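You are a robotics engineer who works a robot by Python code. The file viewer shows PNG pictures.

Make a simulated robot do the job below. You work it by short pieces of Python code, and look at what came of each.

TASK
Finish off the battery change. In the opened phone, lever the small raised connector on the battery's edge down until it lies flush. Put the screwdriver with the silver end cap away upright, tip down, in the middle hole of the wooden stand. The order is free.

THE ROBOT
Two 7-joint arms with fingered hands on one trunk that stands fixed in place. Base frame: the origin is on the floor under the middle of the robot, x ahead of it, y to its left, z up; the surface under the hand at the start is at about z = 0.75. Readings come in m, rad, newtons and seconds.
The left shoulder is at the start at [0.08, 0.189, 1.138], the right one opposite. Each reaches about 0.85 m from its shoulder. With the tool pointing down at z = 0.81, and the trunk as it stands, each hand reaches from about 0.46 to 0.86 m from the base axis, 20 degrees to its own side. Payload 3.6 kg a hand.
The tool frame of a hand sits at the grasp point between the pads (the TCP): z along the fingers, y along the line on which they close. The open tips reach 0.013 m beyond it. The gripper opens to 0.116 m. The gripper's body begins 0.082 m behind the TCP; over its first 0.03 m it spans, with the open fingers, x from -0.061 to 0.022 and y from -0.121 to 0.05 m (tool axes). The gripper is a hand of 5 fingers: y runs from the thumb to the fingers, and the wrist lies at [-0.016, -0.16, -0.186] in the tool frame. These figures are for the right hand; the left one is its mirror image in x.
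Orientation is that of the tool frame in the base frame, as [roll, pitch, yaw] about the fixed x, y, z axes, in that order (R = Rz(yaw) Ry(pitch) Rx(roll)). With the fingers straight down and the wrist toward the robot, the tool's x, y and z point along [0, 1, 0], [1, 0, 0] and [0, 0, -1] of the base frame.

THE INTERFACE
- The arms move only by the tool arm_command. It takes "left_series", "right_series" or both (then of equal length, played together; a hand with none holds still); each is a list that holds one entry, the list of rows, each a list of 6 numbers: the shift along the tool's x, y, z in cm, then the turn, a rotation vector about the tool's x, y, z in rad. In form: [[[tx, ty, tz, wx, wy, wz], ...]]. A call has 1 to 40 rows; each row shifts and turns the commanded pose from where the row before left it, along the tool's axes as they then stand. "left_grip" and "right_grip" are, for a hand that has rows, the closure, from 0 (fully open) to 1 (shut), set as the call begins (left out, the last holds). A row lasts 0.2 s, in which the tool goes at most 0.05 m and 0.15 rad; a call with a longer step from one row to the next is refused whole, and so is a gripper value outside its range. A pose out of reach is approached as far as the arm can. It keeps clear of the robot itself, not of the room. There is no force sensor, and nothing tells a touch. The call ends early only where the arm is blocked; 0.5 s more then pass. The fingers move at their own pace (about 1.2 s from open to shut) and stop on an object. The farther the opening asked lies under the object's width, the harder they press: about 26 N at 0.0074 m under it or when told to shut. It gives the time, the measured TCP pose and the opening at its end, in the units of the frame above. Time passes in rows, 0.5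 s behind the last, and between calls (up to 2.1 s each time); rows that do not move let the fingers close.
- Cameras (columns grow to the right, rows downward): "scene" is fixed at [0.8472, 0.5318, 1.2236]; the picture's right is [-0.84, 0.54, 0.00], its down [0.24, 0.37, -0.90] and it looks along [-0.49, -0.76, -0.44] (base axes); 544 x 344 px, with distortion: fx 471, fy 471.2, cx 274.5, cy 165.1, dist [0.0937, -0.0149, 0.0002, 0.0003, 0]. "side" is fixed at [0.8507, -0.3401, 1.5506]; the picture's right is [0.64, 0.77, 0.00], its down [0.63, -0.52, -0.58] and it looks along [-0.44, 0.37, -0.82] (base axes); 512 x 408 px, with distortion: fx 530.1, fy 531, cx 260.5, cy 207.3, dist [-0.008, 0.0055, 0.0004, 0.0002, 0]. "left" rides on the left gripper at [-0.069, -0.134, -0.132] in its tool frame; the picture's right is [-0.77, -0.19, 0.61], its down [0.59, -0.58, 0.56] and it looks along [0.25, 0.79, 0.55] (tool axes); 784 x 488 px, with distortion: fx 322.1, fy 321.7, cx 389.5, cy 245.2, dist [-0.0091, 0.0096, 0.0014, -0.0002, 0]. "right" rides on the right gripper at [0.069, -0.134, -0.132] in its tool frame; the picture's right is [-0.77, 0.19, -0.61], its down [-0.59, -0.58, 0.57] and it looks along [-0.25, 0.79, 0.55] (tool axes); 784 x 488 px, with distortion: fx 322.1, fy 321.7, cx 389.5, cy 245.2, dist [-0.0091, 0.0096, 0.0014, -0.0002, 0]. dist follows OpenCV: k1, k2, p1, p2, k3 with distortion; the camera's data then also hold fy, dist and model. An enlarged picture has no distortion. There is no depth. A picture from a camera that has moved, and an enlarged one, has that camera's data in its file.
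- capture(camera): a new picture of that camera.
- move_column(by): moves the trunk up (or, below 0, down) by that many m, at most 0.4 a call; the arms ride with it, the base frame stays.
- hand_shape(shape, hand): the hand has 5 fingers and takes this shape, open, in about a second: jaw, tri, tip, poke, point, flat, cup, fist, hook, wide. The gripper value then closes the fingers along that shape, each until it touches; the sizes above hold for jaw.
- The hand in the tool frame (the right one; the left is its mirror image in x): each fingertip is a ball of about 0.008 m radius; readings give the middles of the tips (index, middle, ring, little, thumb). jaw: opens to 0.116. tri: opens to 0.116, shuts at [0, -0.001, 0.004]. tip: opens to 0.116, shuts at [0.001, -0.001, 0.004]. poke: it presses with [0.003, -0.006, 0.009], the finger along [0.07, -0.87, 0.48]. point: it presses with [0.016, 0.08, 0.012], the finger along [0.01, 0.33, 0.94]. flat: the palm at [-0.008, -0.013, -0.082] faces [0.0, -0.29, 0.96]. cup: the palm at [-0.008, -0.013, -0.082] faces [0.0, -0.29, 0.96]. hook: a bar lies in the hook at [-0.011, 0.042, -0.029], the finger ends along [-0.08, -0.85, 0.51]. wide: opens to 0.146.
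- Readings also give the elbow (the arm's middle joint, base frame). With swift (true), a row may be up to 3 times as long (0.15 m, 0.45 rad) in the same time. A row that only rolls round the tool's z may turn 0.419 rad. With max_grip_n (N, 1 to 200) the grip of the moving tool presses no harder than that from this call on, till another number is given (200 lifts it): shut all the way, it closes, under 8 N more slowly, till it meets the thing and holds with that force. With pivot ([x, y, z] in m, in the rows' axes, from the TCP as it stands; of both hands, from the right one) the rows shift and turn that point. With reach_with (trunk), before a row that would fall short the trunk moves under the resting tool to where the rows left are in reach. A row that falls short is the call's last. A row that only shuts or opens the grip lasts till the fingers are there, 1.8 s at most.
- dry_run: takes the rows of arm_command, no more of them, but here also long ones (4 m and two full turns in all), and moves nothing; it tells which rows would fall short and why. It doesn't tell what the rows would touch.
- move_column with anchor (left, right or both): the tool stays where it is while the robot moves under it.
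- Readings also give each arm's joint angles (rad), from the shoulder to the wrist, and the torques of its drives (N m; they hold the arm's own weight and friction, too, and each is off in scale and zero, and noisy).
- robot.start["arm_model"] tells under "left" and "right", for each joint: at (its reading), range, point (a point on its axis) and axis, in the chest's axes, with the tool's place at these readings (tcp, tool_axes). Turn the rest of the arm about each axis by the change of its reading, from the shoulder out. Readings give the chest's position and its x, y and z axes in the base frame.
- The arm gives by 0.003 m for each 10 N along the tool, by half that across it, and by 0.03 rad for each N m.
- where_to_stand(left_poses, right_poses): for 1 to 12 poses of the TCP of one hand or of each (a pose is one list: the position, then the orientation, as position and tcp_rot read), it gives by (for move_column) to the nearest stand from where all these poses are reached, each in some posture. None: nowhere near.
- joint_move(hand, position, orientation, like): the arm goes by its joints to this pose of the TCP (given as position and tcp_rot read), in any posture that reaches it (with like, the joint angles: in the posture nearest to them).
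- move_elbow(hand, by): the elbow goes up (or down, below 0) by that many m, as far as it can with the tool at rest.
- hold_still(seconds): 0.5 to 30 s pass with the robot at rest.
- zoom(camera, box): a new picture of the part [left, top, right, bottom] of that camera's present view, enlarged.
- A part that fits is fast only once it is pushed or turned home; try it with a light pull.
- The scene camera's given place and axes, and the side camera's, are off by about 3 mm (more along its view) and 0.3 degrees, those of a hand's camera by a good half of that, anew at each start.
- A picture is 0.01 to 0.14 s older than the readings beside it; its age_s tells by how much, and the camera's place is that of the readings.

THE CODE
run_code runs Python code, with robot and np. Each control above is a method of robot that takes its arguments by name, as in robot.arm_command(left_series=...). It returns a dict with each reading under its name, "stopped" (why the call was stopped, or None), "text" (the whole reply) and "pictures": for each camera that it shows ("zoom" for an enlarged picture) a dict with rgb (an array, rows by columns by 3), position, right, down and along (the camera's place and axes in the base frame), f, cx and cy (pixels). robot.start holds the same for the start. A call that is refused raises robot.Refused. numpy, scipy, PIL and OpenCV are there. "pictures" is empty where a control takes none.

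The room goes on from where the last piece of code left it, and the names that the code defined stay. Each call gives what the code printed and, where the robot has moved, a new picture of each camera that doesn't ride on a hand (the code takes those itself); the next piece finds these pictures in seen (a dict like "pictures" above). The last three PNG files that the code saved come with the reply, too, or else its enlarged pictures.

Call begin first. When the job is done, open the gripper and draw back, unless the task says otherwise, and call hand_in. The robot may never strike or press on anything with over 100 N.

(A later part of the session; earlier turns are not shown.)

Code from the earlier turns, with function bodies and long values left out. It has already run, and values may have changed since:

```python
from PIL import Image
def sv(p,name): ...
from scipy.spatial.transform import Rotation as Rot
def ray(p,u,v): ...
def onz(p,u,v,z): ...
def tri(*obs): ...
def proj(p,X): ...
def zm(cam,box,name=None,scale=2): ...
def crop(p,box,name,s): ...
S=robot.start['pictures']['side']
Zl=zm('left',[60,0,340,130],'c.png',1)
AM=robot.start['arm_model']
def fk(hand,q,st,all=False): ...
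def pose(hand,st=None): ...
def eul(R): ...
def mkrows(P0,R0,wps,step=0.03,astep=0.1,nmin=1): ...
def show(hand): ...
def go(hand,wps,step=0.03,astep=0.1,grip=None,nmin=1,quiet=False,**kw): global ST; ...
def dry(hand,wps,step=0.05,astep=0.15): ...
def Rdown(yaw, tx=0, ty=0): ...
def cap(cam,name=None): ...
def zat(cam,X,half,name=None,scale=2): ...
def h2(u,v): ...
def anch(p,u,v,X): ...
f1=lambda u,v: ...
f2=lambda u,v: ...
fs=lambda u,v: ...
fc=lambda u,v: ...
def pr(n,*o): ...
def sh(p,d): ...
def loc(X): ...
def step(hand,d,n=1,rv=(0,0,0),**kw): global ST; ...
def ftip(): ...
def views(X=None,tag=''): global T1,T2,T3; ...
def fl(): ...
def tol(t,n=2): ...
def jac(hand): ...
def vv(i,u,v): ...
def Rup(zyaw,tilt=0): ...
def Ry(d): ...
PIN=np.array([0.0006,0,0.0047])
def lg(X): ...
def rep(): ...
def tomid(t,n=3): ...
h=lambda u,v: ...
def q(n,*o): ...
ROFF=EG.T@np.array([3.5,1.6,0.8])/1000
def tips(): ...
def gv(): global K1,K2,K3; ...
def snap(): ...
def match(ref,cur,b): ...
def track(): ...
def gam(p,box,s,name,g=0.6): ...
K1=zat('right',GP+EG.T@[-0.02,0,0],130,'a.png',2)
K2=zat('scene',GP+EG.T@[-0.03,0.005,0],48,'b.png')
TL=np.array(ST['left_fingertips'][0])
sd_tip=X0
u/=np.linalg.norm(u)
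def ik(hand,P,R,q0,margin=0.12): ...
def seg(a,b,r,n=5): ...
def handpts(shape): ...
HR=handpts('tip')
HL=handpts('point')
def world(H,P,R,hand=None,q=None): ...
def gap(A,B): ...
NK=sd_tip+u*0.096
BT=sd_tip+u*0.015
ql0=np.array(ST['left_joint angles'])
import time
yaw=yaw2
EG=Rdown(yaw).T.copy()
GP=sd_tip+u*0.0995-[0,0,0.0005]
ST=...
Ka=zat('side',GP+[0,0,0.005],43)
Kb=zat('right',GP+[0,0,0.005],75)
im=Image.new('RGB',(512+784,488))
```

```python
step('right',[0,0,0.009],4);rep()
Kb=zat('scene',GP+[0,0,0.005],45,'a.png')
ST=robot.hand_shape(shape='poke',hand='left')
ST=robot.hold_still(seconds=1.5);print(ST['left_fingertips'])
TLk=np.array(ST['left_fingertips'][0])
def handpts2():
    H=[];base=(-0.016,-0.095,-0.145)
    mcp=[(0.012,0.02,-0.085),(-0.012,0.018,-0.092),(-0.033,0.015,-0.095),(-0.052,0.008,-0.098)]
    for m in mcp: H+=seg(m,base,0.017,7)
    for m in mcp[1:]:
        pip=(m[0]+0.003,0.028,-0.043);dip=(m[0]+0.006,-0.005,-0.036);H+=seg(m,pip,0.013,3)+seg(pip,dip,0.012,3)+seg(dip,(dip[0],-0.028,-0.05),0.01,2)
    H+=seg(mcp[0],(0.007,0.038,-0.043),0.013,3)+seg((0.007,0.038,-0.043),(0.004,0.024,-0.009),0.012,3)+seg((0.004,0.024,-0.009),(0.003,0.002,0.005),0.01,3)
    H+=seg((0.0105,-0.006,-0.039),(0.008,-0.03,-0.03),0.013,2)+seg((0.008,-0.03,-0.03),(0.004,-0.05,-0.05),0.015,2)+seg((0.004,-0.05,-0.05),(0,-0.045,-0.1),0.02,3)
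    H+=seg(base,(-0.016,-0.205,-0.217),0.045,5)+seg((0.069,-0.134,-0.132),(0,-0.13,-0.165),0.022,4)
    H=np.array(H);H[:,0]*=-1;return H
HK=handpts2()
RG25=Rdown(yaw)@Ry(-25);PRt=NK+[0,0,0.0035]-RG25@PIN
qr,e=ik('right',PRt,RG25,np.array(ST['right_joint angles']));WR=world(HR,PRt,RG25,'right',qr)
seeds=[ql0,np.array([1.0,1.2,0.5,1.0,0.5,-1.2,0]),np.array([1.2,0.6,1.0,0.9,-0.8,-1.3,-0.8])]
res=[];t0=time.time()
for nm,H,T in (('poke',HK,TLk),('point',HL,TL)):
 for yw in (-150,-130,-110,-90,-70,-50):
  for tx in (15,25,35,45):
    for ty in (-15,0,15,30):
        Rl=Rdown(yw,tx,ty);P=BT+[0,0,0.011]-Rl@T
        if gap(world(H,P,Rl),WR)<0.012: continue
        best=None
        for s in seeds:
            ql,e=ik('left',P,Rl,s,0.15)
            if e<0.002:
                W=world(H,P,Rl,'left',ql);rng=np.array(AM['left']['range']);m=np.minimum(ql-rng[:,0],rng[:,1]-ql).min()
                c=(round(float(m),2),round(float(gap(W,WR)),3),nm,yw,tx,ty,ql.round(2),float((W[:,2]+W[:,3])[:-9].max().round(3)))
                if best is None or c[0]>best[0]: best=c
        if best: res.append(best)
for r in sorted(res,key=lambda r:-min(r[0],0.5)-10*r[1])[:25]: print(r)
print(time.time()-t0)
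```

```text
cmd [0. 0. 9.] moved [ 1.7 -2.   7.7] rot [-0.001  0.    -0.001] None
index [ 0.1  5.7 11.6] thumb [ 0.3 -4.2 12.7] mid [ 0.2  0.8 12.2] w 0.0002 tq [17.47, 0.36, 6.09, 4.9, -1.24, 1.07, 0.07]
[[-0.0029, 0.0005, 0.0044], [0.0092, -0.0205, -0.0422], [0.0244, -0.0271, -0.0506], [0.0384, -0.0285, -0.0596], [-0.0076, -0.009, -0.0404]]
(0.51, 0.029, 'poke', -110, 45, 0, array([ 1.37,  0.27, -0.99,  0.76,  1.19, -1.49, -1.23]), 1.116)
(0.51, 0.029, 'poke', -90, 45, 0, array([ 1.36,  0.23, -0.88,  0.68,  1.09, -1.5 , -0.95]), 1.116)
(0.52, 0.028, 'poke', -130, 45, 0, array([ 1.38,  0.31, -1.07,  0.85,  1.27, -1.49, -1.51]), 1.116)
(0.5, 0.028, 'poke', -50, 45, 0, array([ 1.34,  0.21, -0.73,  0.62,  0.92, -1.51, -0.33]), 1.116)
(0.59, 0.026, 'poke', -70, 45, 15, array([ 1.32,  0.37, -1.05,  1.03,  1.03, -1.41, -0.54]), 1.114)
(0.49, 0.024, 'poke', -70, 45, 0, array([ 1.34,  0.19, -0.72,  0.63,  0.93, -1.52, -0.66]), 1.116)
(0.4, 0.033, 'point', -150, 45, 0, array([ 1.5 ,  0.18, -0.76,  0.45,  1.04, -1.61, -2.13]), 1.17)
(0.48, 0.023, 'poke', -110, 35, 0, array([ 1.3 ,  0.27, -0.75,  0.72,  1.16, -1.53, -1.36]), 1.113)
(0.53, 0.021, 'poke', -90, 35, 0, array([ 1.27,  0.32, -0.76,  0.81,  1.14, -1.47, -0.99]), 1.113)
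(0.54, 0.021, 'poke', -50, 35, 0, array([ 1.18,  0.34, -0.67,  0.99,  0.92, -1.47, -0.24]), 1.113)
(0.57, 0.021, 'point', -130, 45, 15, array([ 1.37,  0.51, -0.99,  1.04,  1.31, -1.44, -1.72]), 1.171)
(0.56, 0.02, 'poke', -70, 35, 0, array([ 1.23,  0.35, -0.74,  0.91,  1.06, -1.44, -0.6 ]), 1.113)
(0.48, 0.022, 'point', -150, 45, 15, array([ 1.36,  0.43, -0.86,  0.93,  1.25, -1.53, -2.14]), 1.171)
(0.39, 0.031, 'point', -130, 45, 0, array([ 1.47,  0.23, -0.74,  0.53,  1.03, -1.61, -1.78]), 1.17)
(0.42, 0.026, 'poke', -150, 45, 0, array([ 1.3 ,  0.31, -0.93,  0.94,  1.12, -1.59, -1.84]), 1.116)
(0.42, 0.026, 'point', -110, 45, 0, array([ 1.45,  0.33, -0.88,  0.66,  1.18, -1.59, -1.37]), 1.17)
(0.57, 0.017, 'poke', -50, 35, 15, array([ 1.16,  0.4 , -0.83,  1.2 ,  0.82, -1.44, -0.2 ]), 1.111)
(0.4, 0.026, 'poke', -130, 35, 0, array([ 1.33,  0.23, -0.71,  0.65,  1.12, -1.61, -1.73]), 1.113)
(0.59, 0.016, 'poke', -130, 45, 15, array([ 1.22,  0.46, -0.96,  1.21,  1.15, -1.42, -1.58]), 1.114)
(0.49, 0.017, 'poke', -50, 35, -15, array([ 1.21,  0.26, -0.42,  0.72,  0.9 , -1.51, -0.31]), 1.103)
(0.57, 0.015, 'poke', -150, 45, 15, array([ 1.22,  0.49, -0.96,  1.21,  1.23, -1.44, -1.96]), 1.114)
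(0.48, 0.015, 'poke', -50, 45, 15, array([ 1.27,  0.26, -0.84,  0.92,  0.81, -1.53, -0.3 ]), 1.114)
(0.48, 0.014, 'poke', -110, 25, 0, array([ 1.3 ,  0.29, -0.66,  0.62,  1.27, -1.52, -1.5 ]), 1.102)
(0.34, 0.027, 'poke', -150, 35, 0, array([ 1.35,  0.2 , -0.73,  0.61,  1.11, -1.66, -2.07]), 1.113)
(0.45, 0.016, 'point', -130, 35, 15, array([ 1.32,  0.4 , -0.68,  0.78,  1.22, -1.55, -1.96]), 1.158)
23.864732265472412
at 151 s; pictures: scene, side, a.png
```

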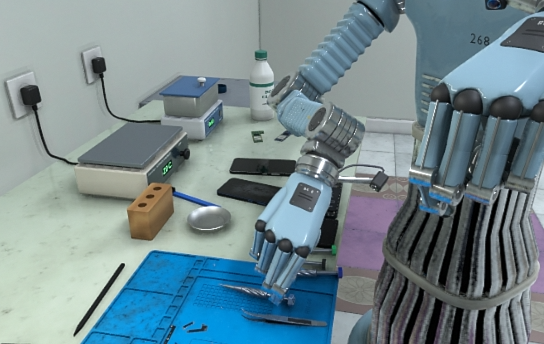

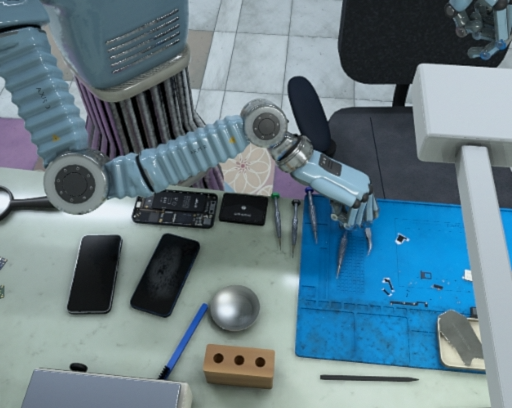

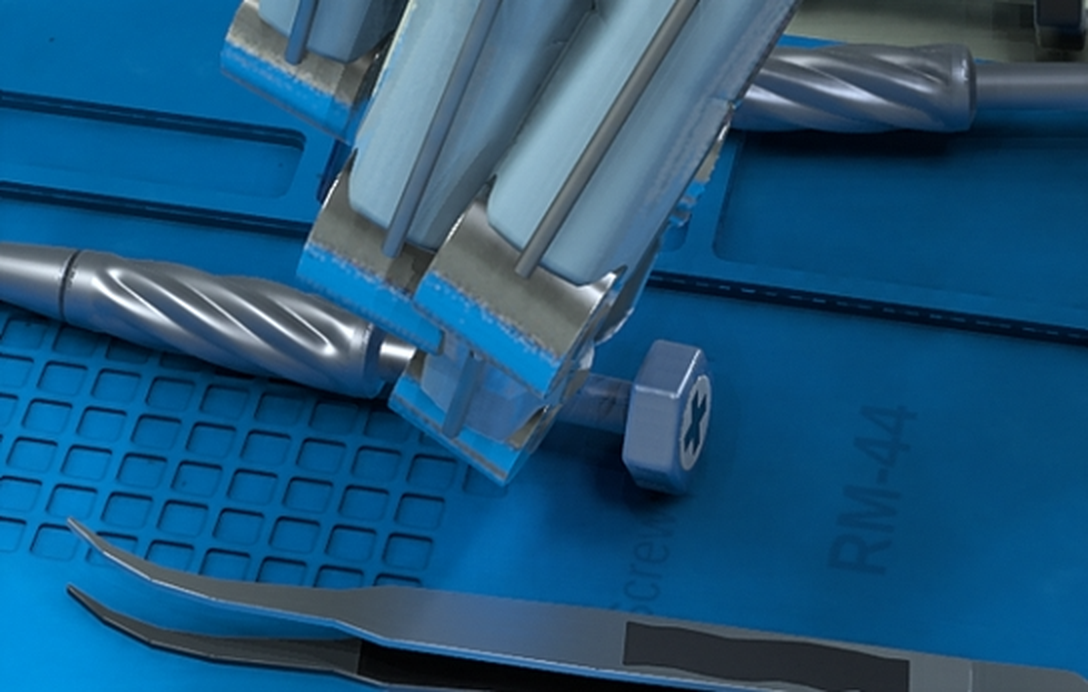

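```python
res=[]
for phi in (25,32):
  RGx=Rdown(yaw)@Ry(-phi);PRt=NK+[0,0,0.0035]-RGx@PIN
  qr,e=ik('right',PRt,RGx,np.array(ST['right_joint angles']));WR=world(HR,PRt,RGx,'right',qr)
  for yw in (-150,-140,-130,-120,-110):
    for tx in (22,26):
      for ty in (0,5,10):
        Rl=Rdown(yw,tx,ty);P=BT+[0,0,0.011]-Rl@TLk
        ql,e=ik('left',P,Rl,np.array([1.3,0.29,-0.66,0.62,1.27,-1.52,-1.5]),0.1)
        W=world(HK,P,Rl,'left',ql)
        D=(np.linalg.norm(W[:,None,:3]-WR[None,:,:3],axis=2)-W[:,None,3]-WR[None,:,3]);i,j=np.unravel_index(D.argmin(),D.shape)
        if e<0.002: res.append((round(float(D.min()),3),phi,yw,tx,ty,ql.round(2),lg(W[i,:3]),lg(WR[j,:3])))
for r in sorted(res,key=lambda r:-r[0])[:22]: print(r)
```

```text
(0.028, 32, -150, 26, 5, array([ 1.5 ,  0.15, -1.  ,  0.19,  1.55, -1.6 , -2.38]), array([-59.9, -53.3,  78.6]), array([-11.3, -28. ,  75.6]))
(0.028, 32, -130, 26, 0, array([ 1.48,  0.15, -0.85,  0.19,  1.44, -1.55, -2.01]), array([-78.9,  20.8,  78.9]), array([-18.6,  28. ,  69.5]))
(0.027, 32, -140, 26, 5, array([ 1.39,  0.21, -0.71,  0.42,  1.29, -1.61, -2.12]), array([-77.8,  21.5,  78.6]), array([-18.6,  28. ,  69.5]))
(0.025, 32, -120, 26, 0, array([ 1.37,  0.23, -0.68,  0.47,  1.27, -1.56, -1.72]), array([-75.3,  19.6,  78.9]), array([-18.6,  28. ,  69.5]))
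(0.024, 32, -130, 26, 5, array([ 1.32,  0.27, -0.7 ,  0.59,  1.29, -1.58, -1.88]), array([-74.2,  20. ,  78.6]), array([-18.6,  28. ,  69.5]))
(0.023, 32, -140, 26, 10, array([ 1.3 ,  0.3 , -0.7 ,  0.66,  1.31, -1.6 , -2.09]), array([-73.1,  21.6,  78. ]), array([-18.6,  28. ,  69.5]))
(0.023, 32, -120, 22, 0, array([ 1.46,  0.18, -0.73,  0.2 ,  1.4 , -1.53, -1.89]), array([-73.5,  24.1,  77.2]), array([-18.6,  28. ,  69.5]))
(0.022, 32, -140, 22, 10, array([ 1.36,  0.25, -0.66,  0.45,  1.34, -1.62, -2.21]), array([-73. ,  26.4,  76.3]), array([-18.6,  28. ,  69.5]))
(0.022, 32, -130, 22, 5, array([ 1.38,  0.23, -0.66,  0.4 ,  1.32, -1.59, -2.01]), array([-73.2,  24.8,  76.9]), array([-18.6,  28. ,  69.5]))
(0.022, 32, -110, 26, 0, array([ 1.3 ,  0.29, -0.67,  0.64,  1.26, -1.52, -1.49]), array([-72.1,  17.7,  78.9]), array([-18.6,  28. ,  69.5]))
(0.021, 25, -130, 26, 0, array([ 1.48,  0.15, -0.85,  0.19,  1.44, -1.55, -2.01]), array([-78.9,  20.8,  78.9]), array([-26.5,  28. ,  67.2]))
(0.021, 32, -120, 26, 5, array([ 1.27,  0.32, -0.68,  0.72,  1.27, -1.54, -1.67]), array([-70.9,  17.9,  78.6]), array([-18.6,  28. ,  69.5]))
(0.02, 25, -150, 26, 5, array([ 1.5 ,  0.15, -1.  ,  0.19,  1.55, -1.6 , -2.38]), array([-59.9, -53.3,  78.6]), array([-20. , -28. ,  74.1]))
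(0.02, 25, -140, 26, 5, array([ 1.39,  0.21, -0.71,  0.42,  1.29, -1.61, -2.12]), array([-77.8,  21.5,  78.6]), array([-26.5,  28. ,  67.2]))
(0.02, 32, -150, 26, 10, array([ 1.36,  0.25, -0.72,  0.5 ,  1.31, -1.64, -2.31]), array([-52.4, -51.5,  77. ]), array([-11.3, -28. ,  75.6]))
(0.019, 32, -130, 26, 10, array([ 1.24,  0.34, -0.69,  0.78,  1.3 , -1.56, -1.87]), array([-69.6,  19.3,  78. ]), array([-18.6,  28. ,  69.5]))
(0.019, 32, -110, 22, 0, array([ 1.3 ,  0.29, -0.63,  0.57,  1.3 , -1.52, -1.55]), array([-69.5,  21.8,  77.2]), array([-18.6,  28. ,  69.5]))
(0.019, 32, -110, 26, 5, array([ 1.22,  0.35, -0.67,  0.83,  1.24, -1.5 , -1.46]), array([-68. ,  15.3,  78.6]), array([-18.6,  28. ,  69.5]))
(0.018, 25, -120, 26, 0, array([ 1.37,  0.23, -0.68,  0.47,  1.27, -1.56, -1.72]), array([-75.3,  19.6,  78.9]), array([-26.5,  28. ,  67.2]))
(0.018, 32, -130, 22, 10, array([ 1.27,  0.32, -0.65,  0.66,  1.34, -1.57, -1.95]), array([-68.6,  24.1,  76.3]), array([-18.6,  28. ,  69.5]))
(0.018, 32, -120, 22, 5, array([ 1.28,  0.3 , -0.64,  0.63,  1.32, -1.55, -1.74]), array([-69.1,  22.4,  76.9]), array([-18.6,  28. ,  69.5]))
(0.017, 25, -130, 26, 5, array([ 1.32,  0.27, -0.7 ,  0.59,  1.29, -1.58, -1.88]), array([-74.2,  20. ,  78.6]), array([-26.5,  28. ,  67.2]))
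at 151 s; pictures: none, as the robot has not moved
```

```python
PHI=30;RG=Rdown(yaw)@Ry(-PHI)
go('right',[(GP+[0,0,0.03]-RG@PIN-ROFF,Rdown(yaw)@Ry(-18)),(GP+EG.T@[0.045,-0.02,0.06]-RG@PIN-ROFF,RG)],grip=0.93,step=0.015,astep=0.06)
L2=cap('left','a.png');R2=cap('right','b.png')
for z in (1.15,1.2,1.25,1.3,1.35): 
    X=onz(S,425,160,z);print(z,X,proj(L2,X),proj(R2,X))
```

```text
right P [0.5115 0.1206 0.8263] rpy [3.139 0.521 2.237] w 0.0154 q [0.942, 0.239, -1.082, 1.881, -0.045, -1.545, 0.513] elb [0.311, -0.1987, 0.9285] stop None
  err [-0.0015  0.0002  0.0015] [ 0.0034 -0.0002  0.0039]
1.15 [0.6921 0.0006 1.15  ] [ 928.1767 -663.1094] [939.8858 389.1424]
1.2 [ 0.7119 -0.0419  1.2   ] [ 1654.7571 -2340.3106] [1078.9774  451.9114]
1.25 [ 0.7317 -0.0845  1.25  ] [  6293.5124 -13915.5206] [1270.9031  535.0401]
1.3 [ 0.7515 -0.127   1.3   ] [  55912.6648 -152414.3986] [1552.6945  654.0753]
1.35 [ 0.7713 -0.1695  1.35  ] [ 1575030.4098 -4875553.724 ] [1981.2424  833.5427]
at 153 s; pictures: scene, side, a.png, b.png
```

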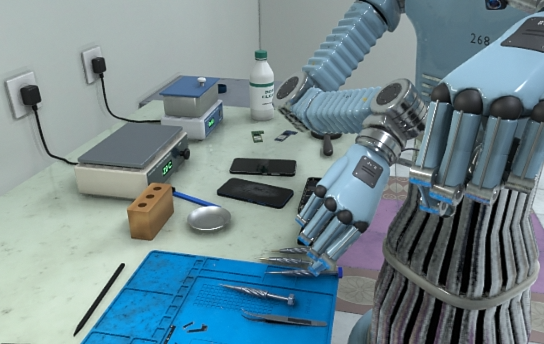

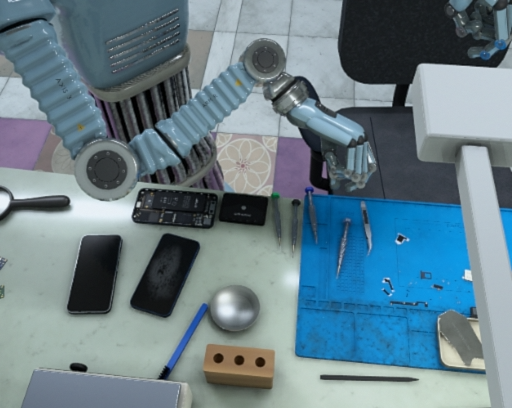

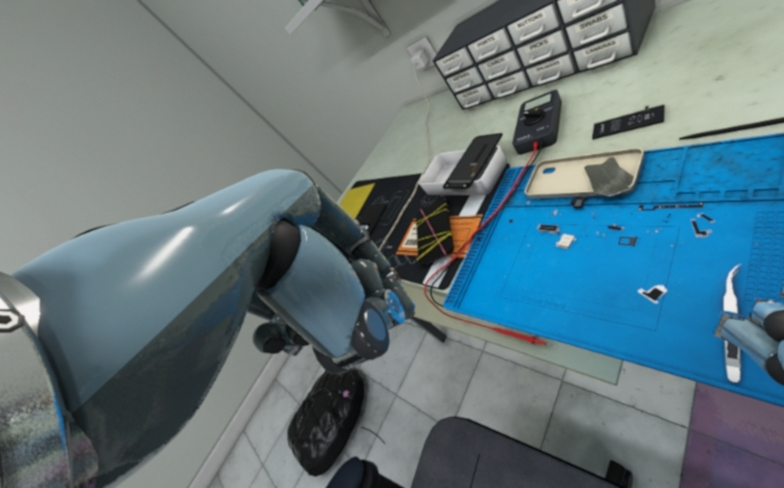

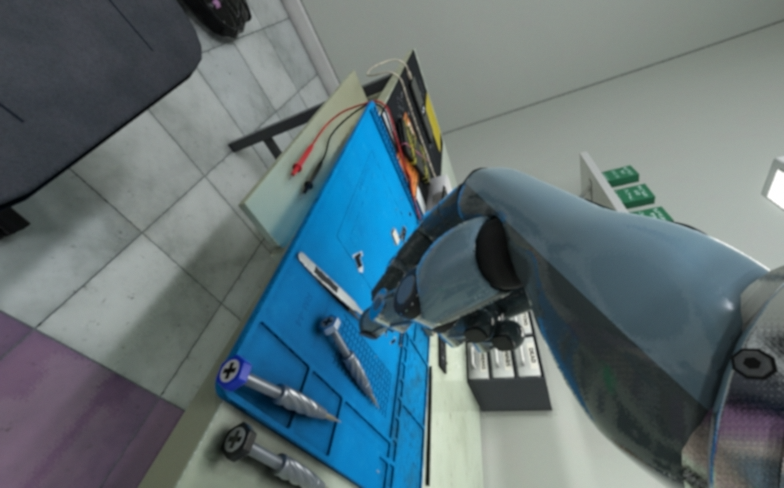

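```python
print(tri((Zl,180,93),(R2,762,192)),tri((Zl,122,45),(R2,775,157)))
RL=Rdown(-120,26,3)
PL_=BT+[0,0,0.011]-RL@TLk
print(PL_)
Pl,Rl=pose('left')
Rm=Rot.from_matrix(Rl)*Rot.from_rotvec(0.55*Rot.from_matrix(Rl.T@RL).as_rotvec())
wps=[(np.array([0.60,0.27,0.92]),Rdown(-20,10)),(np.array([0.62,0.17,0.86]),Rdown(-75,22)),(PL_+[0.01,0,0.06],RL),(PL_,RL)]
qq=np.array(ST['left_joint angles'])
P,R=pose('right');WR=world(HR,P,R,'right',np.array(ST['right_joint angles']))
prev=(Pl,Rl)
for w in wps:
    for t in (0.33,0.66,1):
        p=prev[0]+(w[0]-prev[0])*t;r=prev[1]@Rot.from_rotvec(t*Rot.from_matrix(prev[1].T@w[1]).as_rotvec()).as_matrix()
        qq,e=ik('left',p,r,qq,0.05);W=world(HK,p,r,'left',qq)
        print(p,round(e,3),qq.round(2),'gap',round(gap(W,WR),3),'j6',fk('left',qq,ST,True)[2][5])
    prev=w
dry('left',wps)
```

```text
(array([0.9666, 0.1865, 1.2677]), [0.0212, 0.0212]) (array([1.0567, 0.2336, 1.3282]), [0.0041, 0.0041])
[0.6094 0.0301 0.7734]
[0.5676 0.31   0.993 ] 0.0 [ 0.63  1.03  0.07  1.99  0.93 -1.56  0.43] gap 0.15 j6 [0.4191 0.3334 1.188 ]
[0.5835 0.2903 0.957 ] 0.0 [ 0.66  0.98 -0.01  1.87  0.97 -1.5   0.27] gap 0.126 j6 [0.4514 0.3322 1.1605]
[0.6  0.27 0.92] 0.0 [ 0.72  0.92 -0.1   1.73  1.01 -1.45  0.08] gap 0.105 j6 [0.4878 0.3281 1.1313]
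[0.6066 0.237  0.9002] 0.0 [ 0.82  0.86 -0.19  1.57  1.13 -1.48 -0.25] gap 0.083 j6 [0.5265 0.3142 1.1199]
[0.6132 0.204  0.8804] 0.0 [ 0.95  0.77 -0.28  1.37  1.21 -1.54 -0.58] gap 0.066 j6 [0.5698 0.2889 1.1074]
[0.62 0.17 0.86] 0.0 [ 1.09  0.66 -0.39  1.12  1.25 -1.61 -0.92] gap 0.051 j6 [0.6153 0.2501 1.0928]
[0.6198 0.1238 0.8512] 0.0 [ 1.17  0.56 -0.46  1.02  1.25 -1.64 -1.13] gap 0.038 j6 [0.6312 0.1981 1.0857]
[0.6196 0.0777 0.8424] 0.0 [ 1.26  0.45 -0.53  0.88  1.25 -1.66 -1.37] gap 0.047 j6 [0.645  0.1419 1.0788]
[0.6194 0.0301 0.8334] 0.0 [ 1.38  0.3  -0.6   0.65  1.24 -1.66 -1.65] gap 0.023 j6 [0.656  0.0805 1.0716]
[0.6161 0.0301 0.8136] 0.0 [ 1.35  0.29 -0.61  0.66  1.23 -1.63 -1.65] gap 0.016 j6 [0.6527 0.0805 1.0518]
[0.6128 0.0301 0.7938] 0.0 [ 1.32  0.28 -0.62  0.65  1.22 -1.6  -1.67] gap 0.007 j6 [0.6494 0.0805 1.032 ]
[0.6094 0.0301 0.7734] 0.0 [ 1.29  0.27 -0.62  0.64  1.21 -1.57 -1.69] gap -0.003 j6 [0.646  0.0805 1.0116]
every row is in reach
left fingertips at the last pose, as now bent (base frame): [[0.605, 0.034, 0.769], [0.613, 0.028, 0.82], [0.627, 0.021, 0.832], [0.636, 0.012, 0.842], [0.594, 0.027, 0.813]]
at 155 s; pictures: scene, side
```

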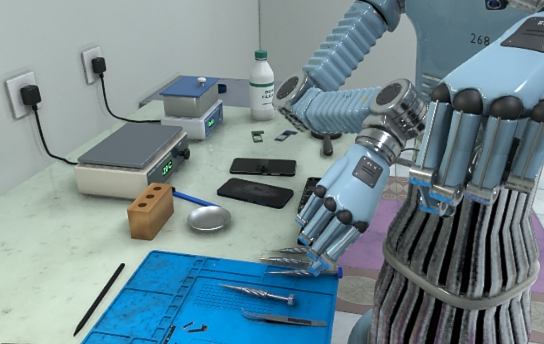

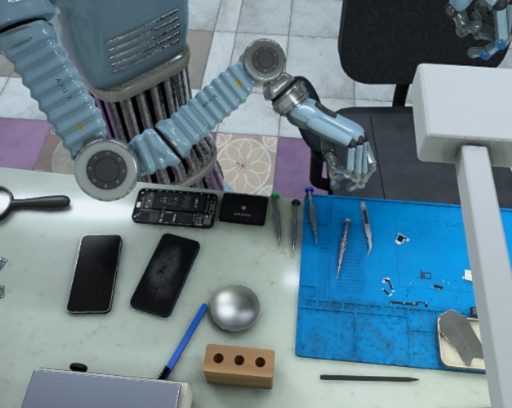

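```python
GP=sd_tip+u*0.097-[0,0,0.001]
go('right',[(GP+[0,0,0.035]-RG@PIN-ROFF,RG)],step=0.012,astep=0.06)
tomid([0,0,10],6)
P,R=pose('right');WR=world(HR,P,R,'right',np.array(ST['right_joint angles']))
wps=[(np.array([0.60,0.27,0.92]),Rdown(-20,10)),(np.array([0.63,0.17,0.87]),Rdown(-75,22)),(PL_+[0.008,0,0.06],RL),(PL_+[0,0,0.03],RL)]
qq=np.array(ST['left_joint angles']);prev=pose('left');gs=[]
for w in wps+[(PL_,RL)]:
    for t in (0.33,0.66,1):
        p=prev[0]+(w[0]-prev[0])*t;r=prev[1]@Rot.from_rotvec(t*Rot.from_matrix(prev[1].T@w[1]).as_rotvec()).as_matrix()
        qq,e=ik('left',p,r,qq,0.05);gs.append(gap(world(HK,p,r,'left',qq),WR))
    prev=w
print(np.array(gs).round(3))
if min(gs)>0.012:
    go('left',wps,step=0.015,astep=0.09)
    ST=robot.hold_still(seconds=0.6);show('left');rep();print(ST['chest position'])
    zat('scene',GP+EG.T@[-0.04,0,0.06],100,'a.png');cap('left','b.png');cap('right','c.png')
```

```text
right P [0.5583 0.0948 0.7979] rpy [-3.14   0.519  2.233] w 0.0155 q [0.942, 0.309, -1.059, 1.759, -0.005, -1.368, 0.508] elb [0.313, -0.2193, 0.9294] stop None
  err [ 0.0003 -0.0005 -0.0013] [ 0.0028  0.0039 -0.0022]
cmd [  0.174    0.1558 -23.3561] moved [  0.9   0.4 -24.4] rot [0. 0. 0.] None
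index [-1.2 12.4  9.5] thumb [  0.7 -10.9   8.4] mid [-0.3  0.7  9. ] w 0.0155 tq [17.05, -0.05, 6.01, 4.93, -1.77, 0.81, 0.17]
[0.19  0.155 0.123 0.092 0.064 0.042 0.011 0.009 0.039 0.033 0.028 0.023
 0.022 0.018 0.016]
at 160 s; pictures: scene, side
```

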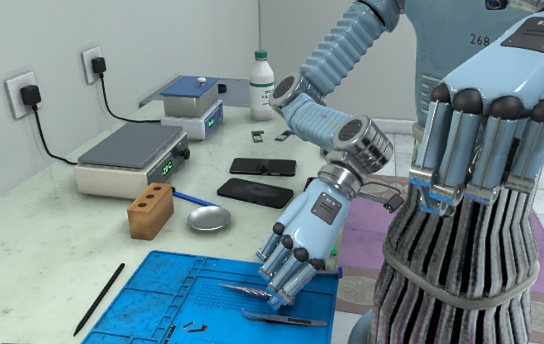

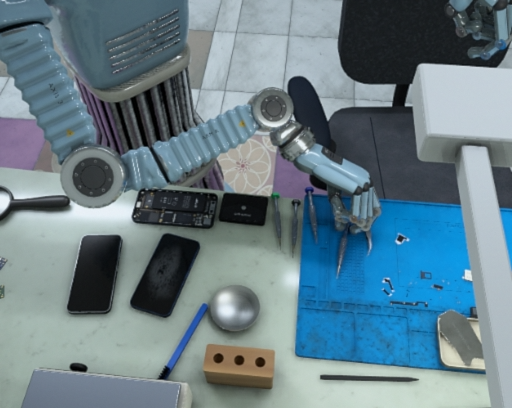

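```python
wps=[(np.array([0.60,0.27,0.93]),Rdown(-20,10)),(np.array([0.63,0.17,0.91]),Rdown(-70,24)),(np.array([0.617,0.06,0.895]),Rdown(-100,28,3)),(PL_+[0.004,0,0.06],RL),(PL_+[0,0,0.03],RL)]
WPL=wps
qq=np.array(ST['left_joint angles']);prev=pose('left');gs=[];es=[]
for w in wps+[(PL_,RL)]:
    for t in (0.25,0.5,0.75,1):
        p=prev[0]+(w[0]-prev[0])*t;r=prev[1]@Rot.from_rotvec(t*Rot.from_matrix(prev[1].T@w[1]).as_rotvec()).as_matrix()
        qq,e=ik('left',p,r,qq,0.05);gs.append(gap(world(HK,p,r,'left',qq),WR));es.append(e)
    prev=w
print(np.array(gs).round(3),max(es));dry('left',wps)
if min(gs)>0.012 and max(es)<0.002:
    go('left',wps,step=0.015,astep=0.09)
    ST=robot.hold_still(seconds=0.6);show('left');rep();print(ST['chest position'])
    zat('scene',GP+EG.T@[-0.04,0,0.06],100,'a.png');cap('left','b.png');cap('right','c.png')
```

```text
[0.2   0.174 0.15  0.128 0.107 0.088 0.07  0.055 0.038 0.03  0.028 0.039
 0.037 0.035 0.037 0.037 0.034 0.03  0.026 0.023 0.022 0.02  0.018 0.016] 1.1888200637330255e-06
every row is in reach
left fingertips at the last pose, as now bent (base frame): [[0.605, 0.034, 0.799], [0.613, 0.028, 0.85], [0.627, 0.021, 0.862], [0.637, 0.012, 0.871], [0.594, 0.027, 0.843]]
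left P [0.6054 0.0308 0.804 ] rpy [-2.685 -0.041 -0.548] w 0.0003 q [1.3, 0.325, -0.649, 0.752, 1.267, -1.623, -1.604] elb [0.3787, 0.1951, 1.036] stop None
  err [-0.004   0.0007  0.0006] [ 0.0051  0.004  -0.0013]
left P [0.6053 0.031  0.804 ] rpy [-2.685 -0.041 -0.548] w 0.0003 q [1.3, 0.325, -0.649, 0.752, 1.267, -1.623, -1.604] elb [0.3787, 0.1951, 1.036] stop None
index [-1.5 11.2  8.1] thumb [  0.3 -12.1   7. ] mid [-0.6 -0.5  7.6] w 0.0155 tq [17.86, -0.58, 6.14, 4.63, -1.62, 0.65, 0.12]
[0.042, 0.0007, 1.1315]
at 171 s; pictures: scene, side, a.png, b.png, c.png
```

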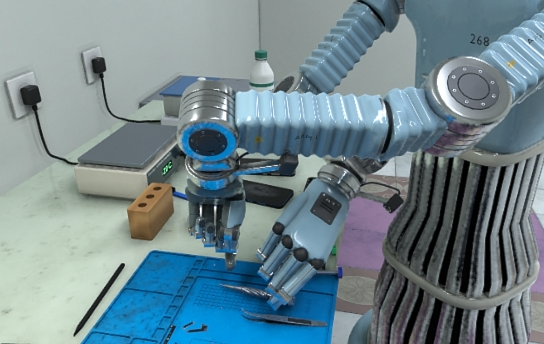

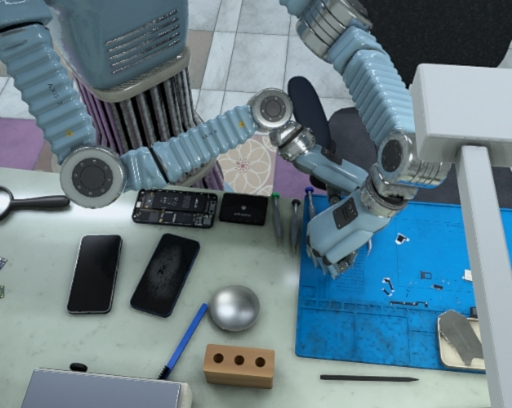

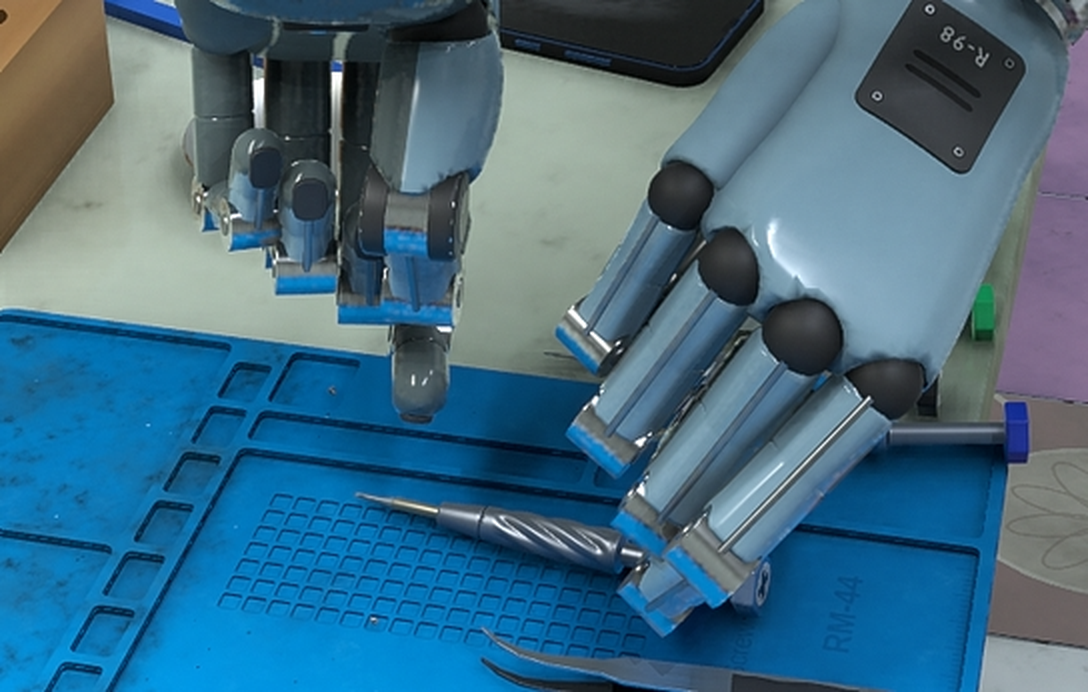

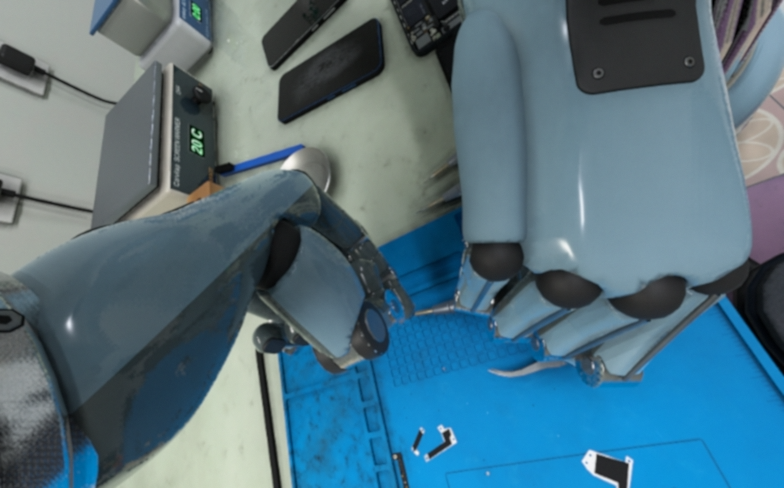

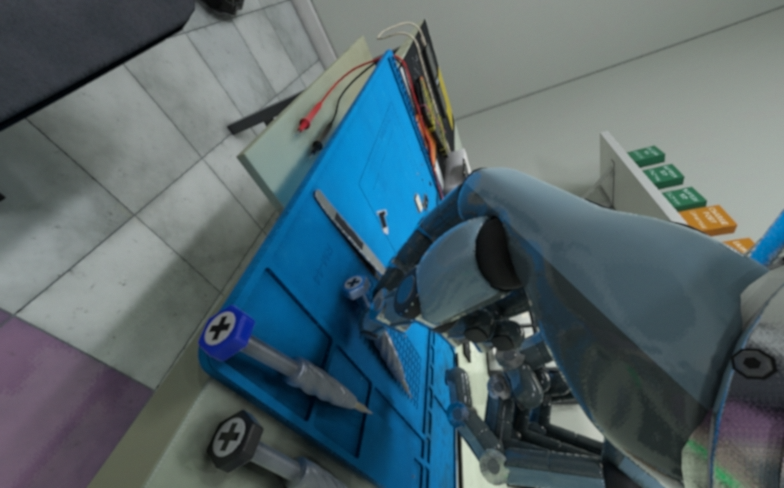

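```python
def lt():
    P,R=pose('left');return P+R@ST['left_fingertips'][0]
def lrep(): print('L tip rel bit',(EG@(lt()+ROFF-BT)*1000).round(1),'tq',ST['left_joint torques'])
lrep()
d=EG.T@(np.array([0,-1,20])-EG@(lt()+ROFF-BT)*1000)/1000
step('left',d,5);lrep();rep()
def lv():
    global K1,K2,K4
    K2=zat('scene',BT+EG.T@[0.03,0,0.006],50,'a.png');K1=zat('right',BT+[0,0,0.008],65,'b.png',2);K4=zat('left',BT+[0,0,0.005],65,'c.png',1)
lv()
```

```text
L tip rel bit [ 7.  -1.9 42.5] tq [20.28, 5.38, 4.31, 4.14, 0.77, -0.1, 0.1]
cmd [  5.0523  -4.9914 -22.4695] moved [  7.5  -6.5 -24. ] rot [-0.001  0.002  0.002] None
L tip rel bit [-2.7 -0.  18.5] tq [20.32, 5.16, 3.31, 4.5, 0.76, -0.15, 0.12]
index [-1.5 11.2  8.1] thumb [  0.3 -12.1   7. ] mid [-0.6 -0.5  7.6] w 0.0155 tq [17.52, -0.75, 5.82, 4.53, -1.59, 0.71, 0.12]
at 176 s; pictures: scene, side, a.png, b.png, c.png
```

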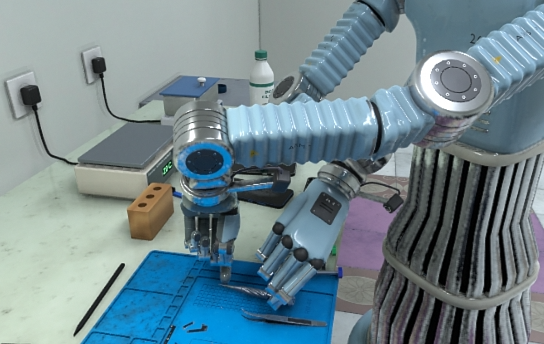

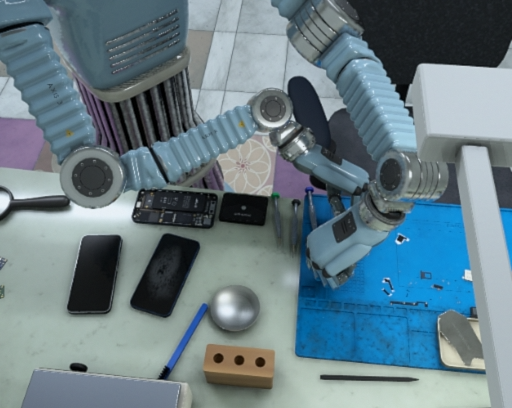

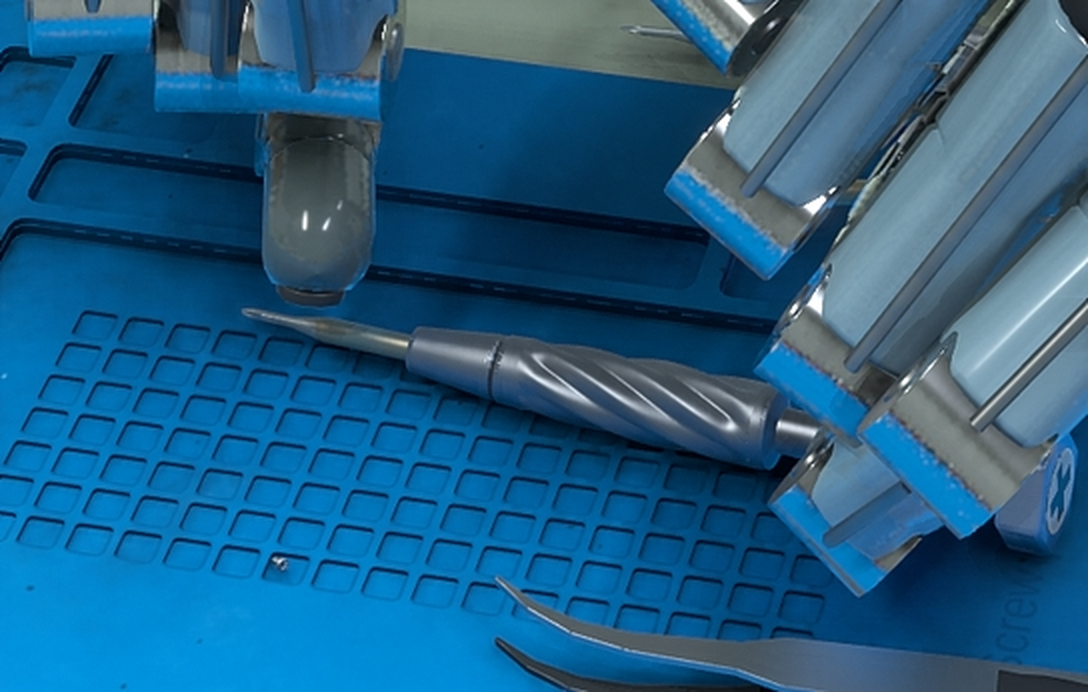

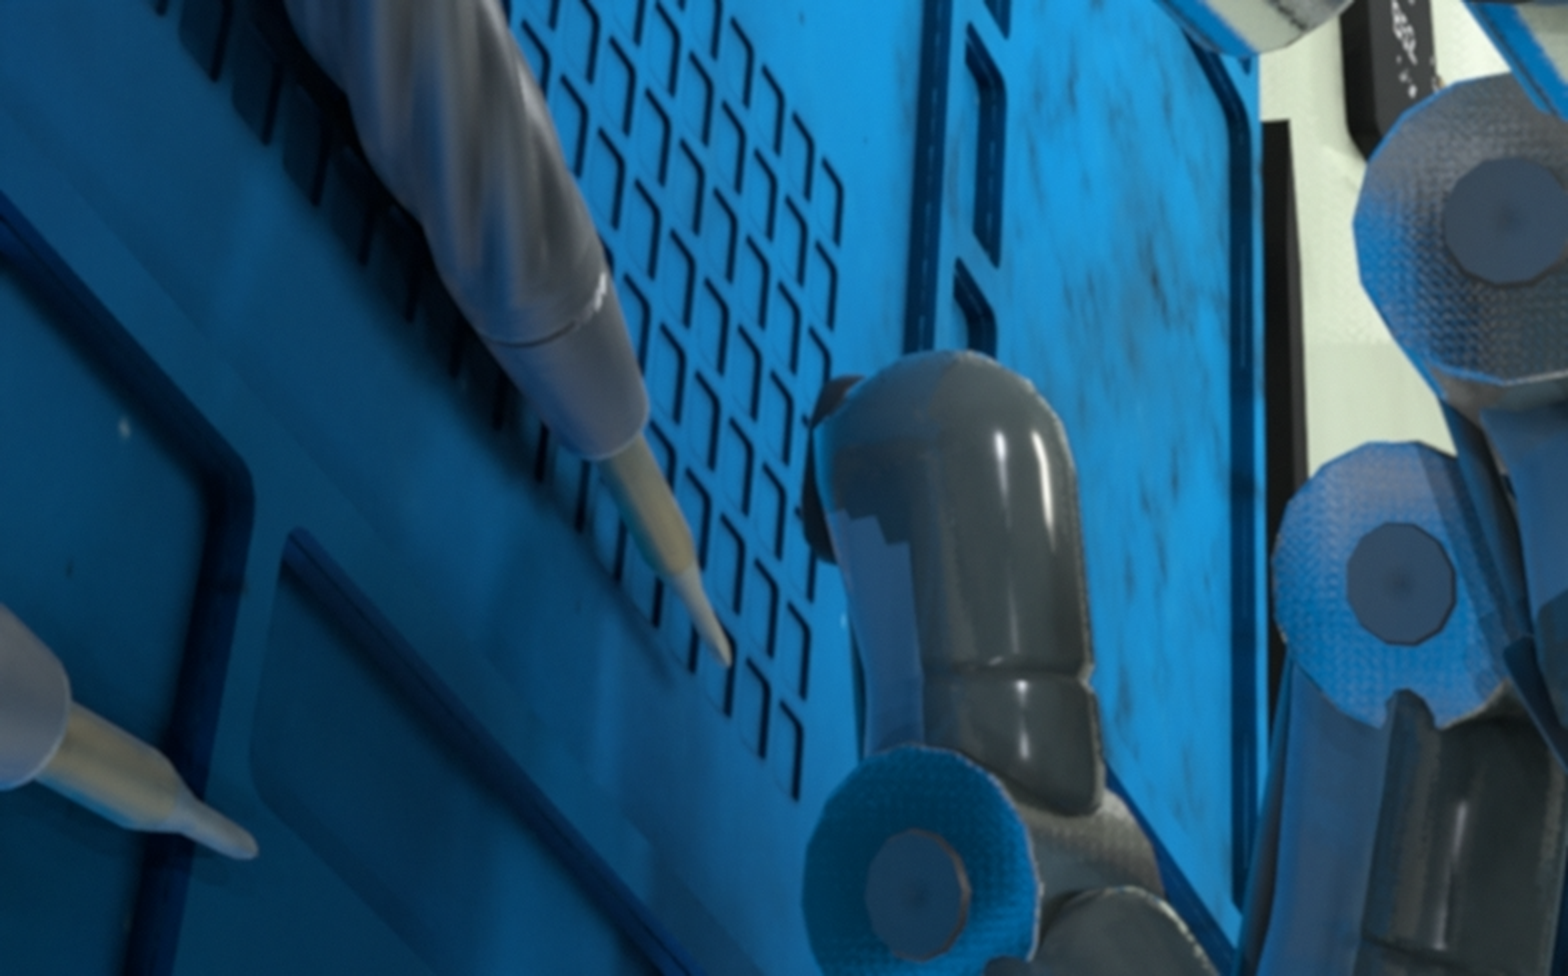

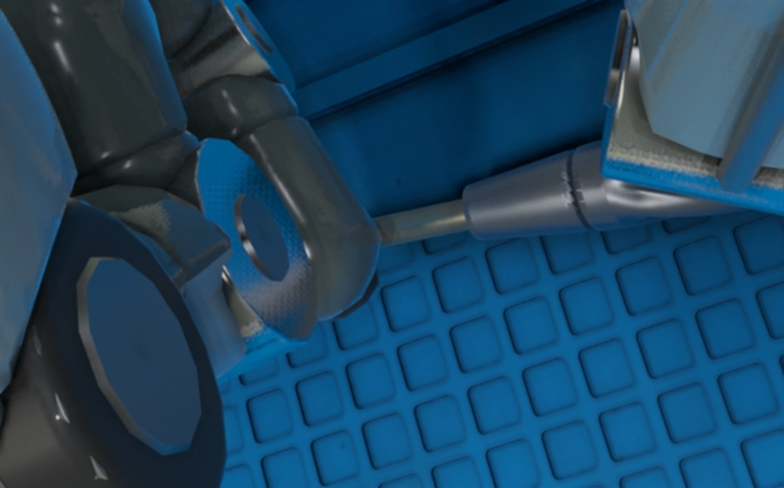

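```python
BS=sd_tip+u*0.0255
c2=anch(K2,*h(411,348),BS);c1=anch(K1,*h(617,440),BS);c4=anch(K4,467,212,BS)
def qb(n,*o):
    X,e=tri(*o);print(n,(EG@(X-BT)*1000).round(1),e);return X
qb('tip',(c1,*h(729,668)),(c2,*h(242,312)))
qb('nail tip',(c1,*h(843,380)),(c2,*h(310,299)),(c4,357,301))
qb('ball',(c1,*h(950,468)),(c2,*h(317,240)),(c4,322,255))
qb('DIP face',(c1,*h(915,895)),(c4,256,28))
print((EG@(lt()+ROFF-BT)*1000).round(1))
```

```text
tip [-14.5  -0.1  -0.8] [0.0003, 0.0003]
nail tip [ 1.   8.6 11.7] [0.0012, 0.0013, 0.0004]
ball [ 0.1  3.8 18.1] [0.0001, 0.001, 0.0009]
DIP face [ -2.4 -21.1  17.5] [0.0003, 0.0003]
[-2.7 -0.  18.5]
at 176 s; pictures: none, as the robot has not moved
```

```python
P,R=pose('left');tp=np.array(ST['left_fingertips'][0])
R2_=R@Rot.from_euler('x',-4,degrees=True).as_matrix()
go('left',[(P+R@tp+EG.T@[0.001,-0.003,-0.005]-R2_@tp,R2_)],step=0.003,astep=0.02)
ST=robot.hold_still(seconds=0.5);lrep();rep()
a,b=tips();dz=4.6-(EG@((a+b)/2-GP)*1000)[2];print(dz)
step('right',[0,0,dz/1000],3);rep()
def lv():
    global K1,K2,K4,K5
    K2=zat('scene',BT+EG.T@[0.045,0,0.006],50,'a.png');K1=zat('right',BT+[0,0,0.008],65);K5=zat('right',GP+[0,0,0.004],65);K4=zat('left',BT+[0,0,0.005],65,'c.png',1)
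    Image.fromarray(np.vstack([K5['rgb'],K1['rgb']])).resize((1176,1464),Image.LANCZOS).save('b.png')
lv()
```

```text
left P [0.6098 0.0243 0.7753] rpy [-2.753 -0.042 -0.543] w 0.0003 q [1.34, 0.25, -0.625, 0.494, 1.292, -1.56, -1.77] elb [0.3817, 0.1701, 1.0459] stop None
  err [-0.0002  0.0006  0.0002] [ 0.0022 -0.0037  0.0032]
L tip rel bit [-1.4 -2.9 13.8] tq [20.03, 5.39, 2.98, 4.4, 0.84, -0.23, 0.06]
index [-1.5 11.2  8.1] thumb [  0.3 -12.1   7. ] mid [-0.6 -0.5  7.6] w 0.0155 tq [17.79, -0.71, 6.03, 4.66, -1.62, 0.68, 0.13]
-2.9562392162603635
cmd [ 0.      0.     -2.9562] moved [ 1.   0.8 -1.9] rot [0. 0. 0.] None
index [-1.5 12.5  6.2] thumb [  0.3 -10.8   5.1] mid [-0.6  0.8  5.7] w 0.0155 tq [17.17, -1.02, 5.91, 4.27, -1.74, 0.78, 0.17]
at 181 s; pictures: scene, side, a.png, c.png, b.png
```

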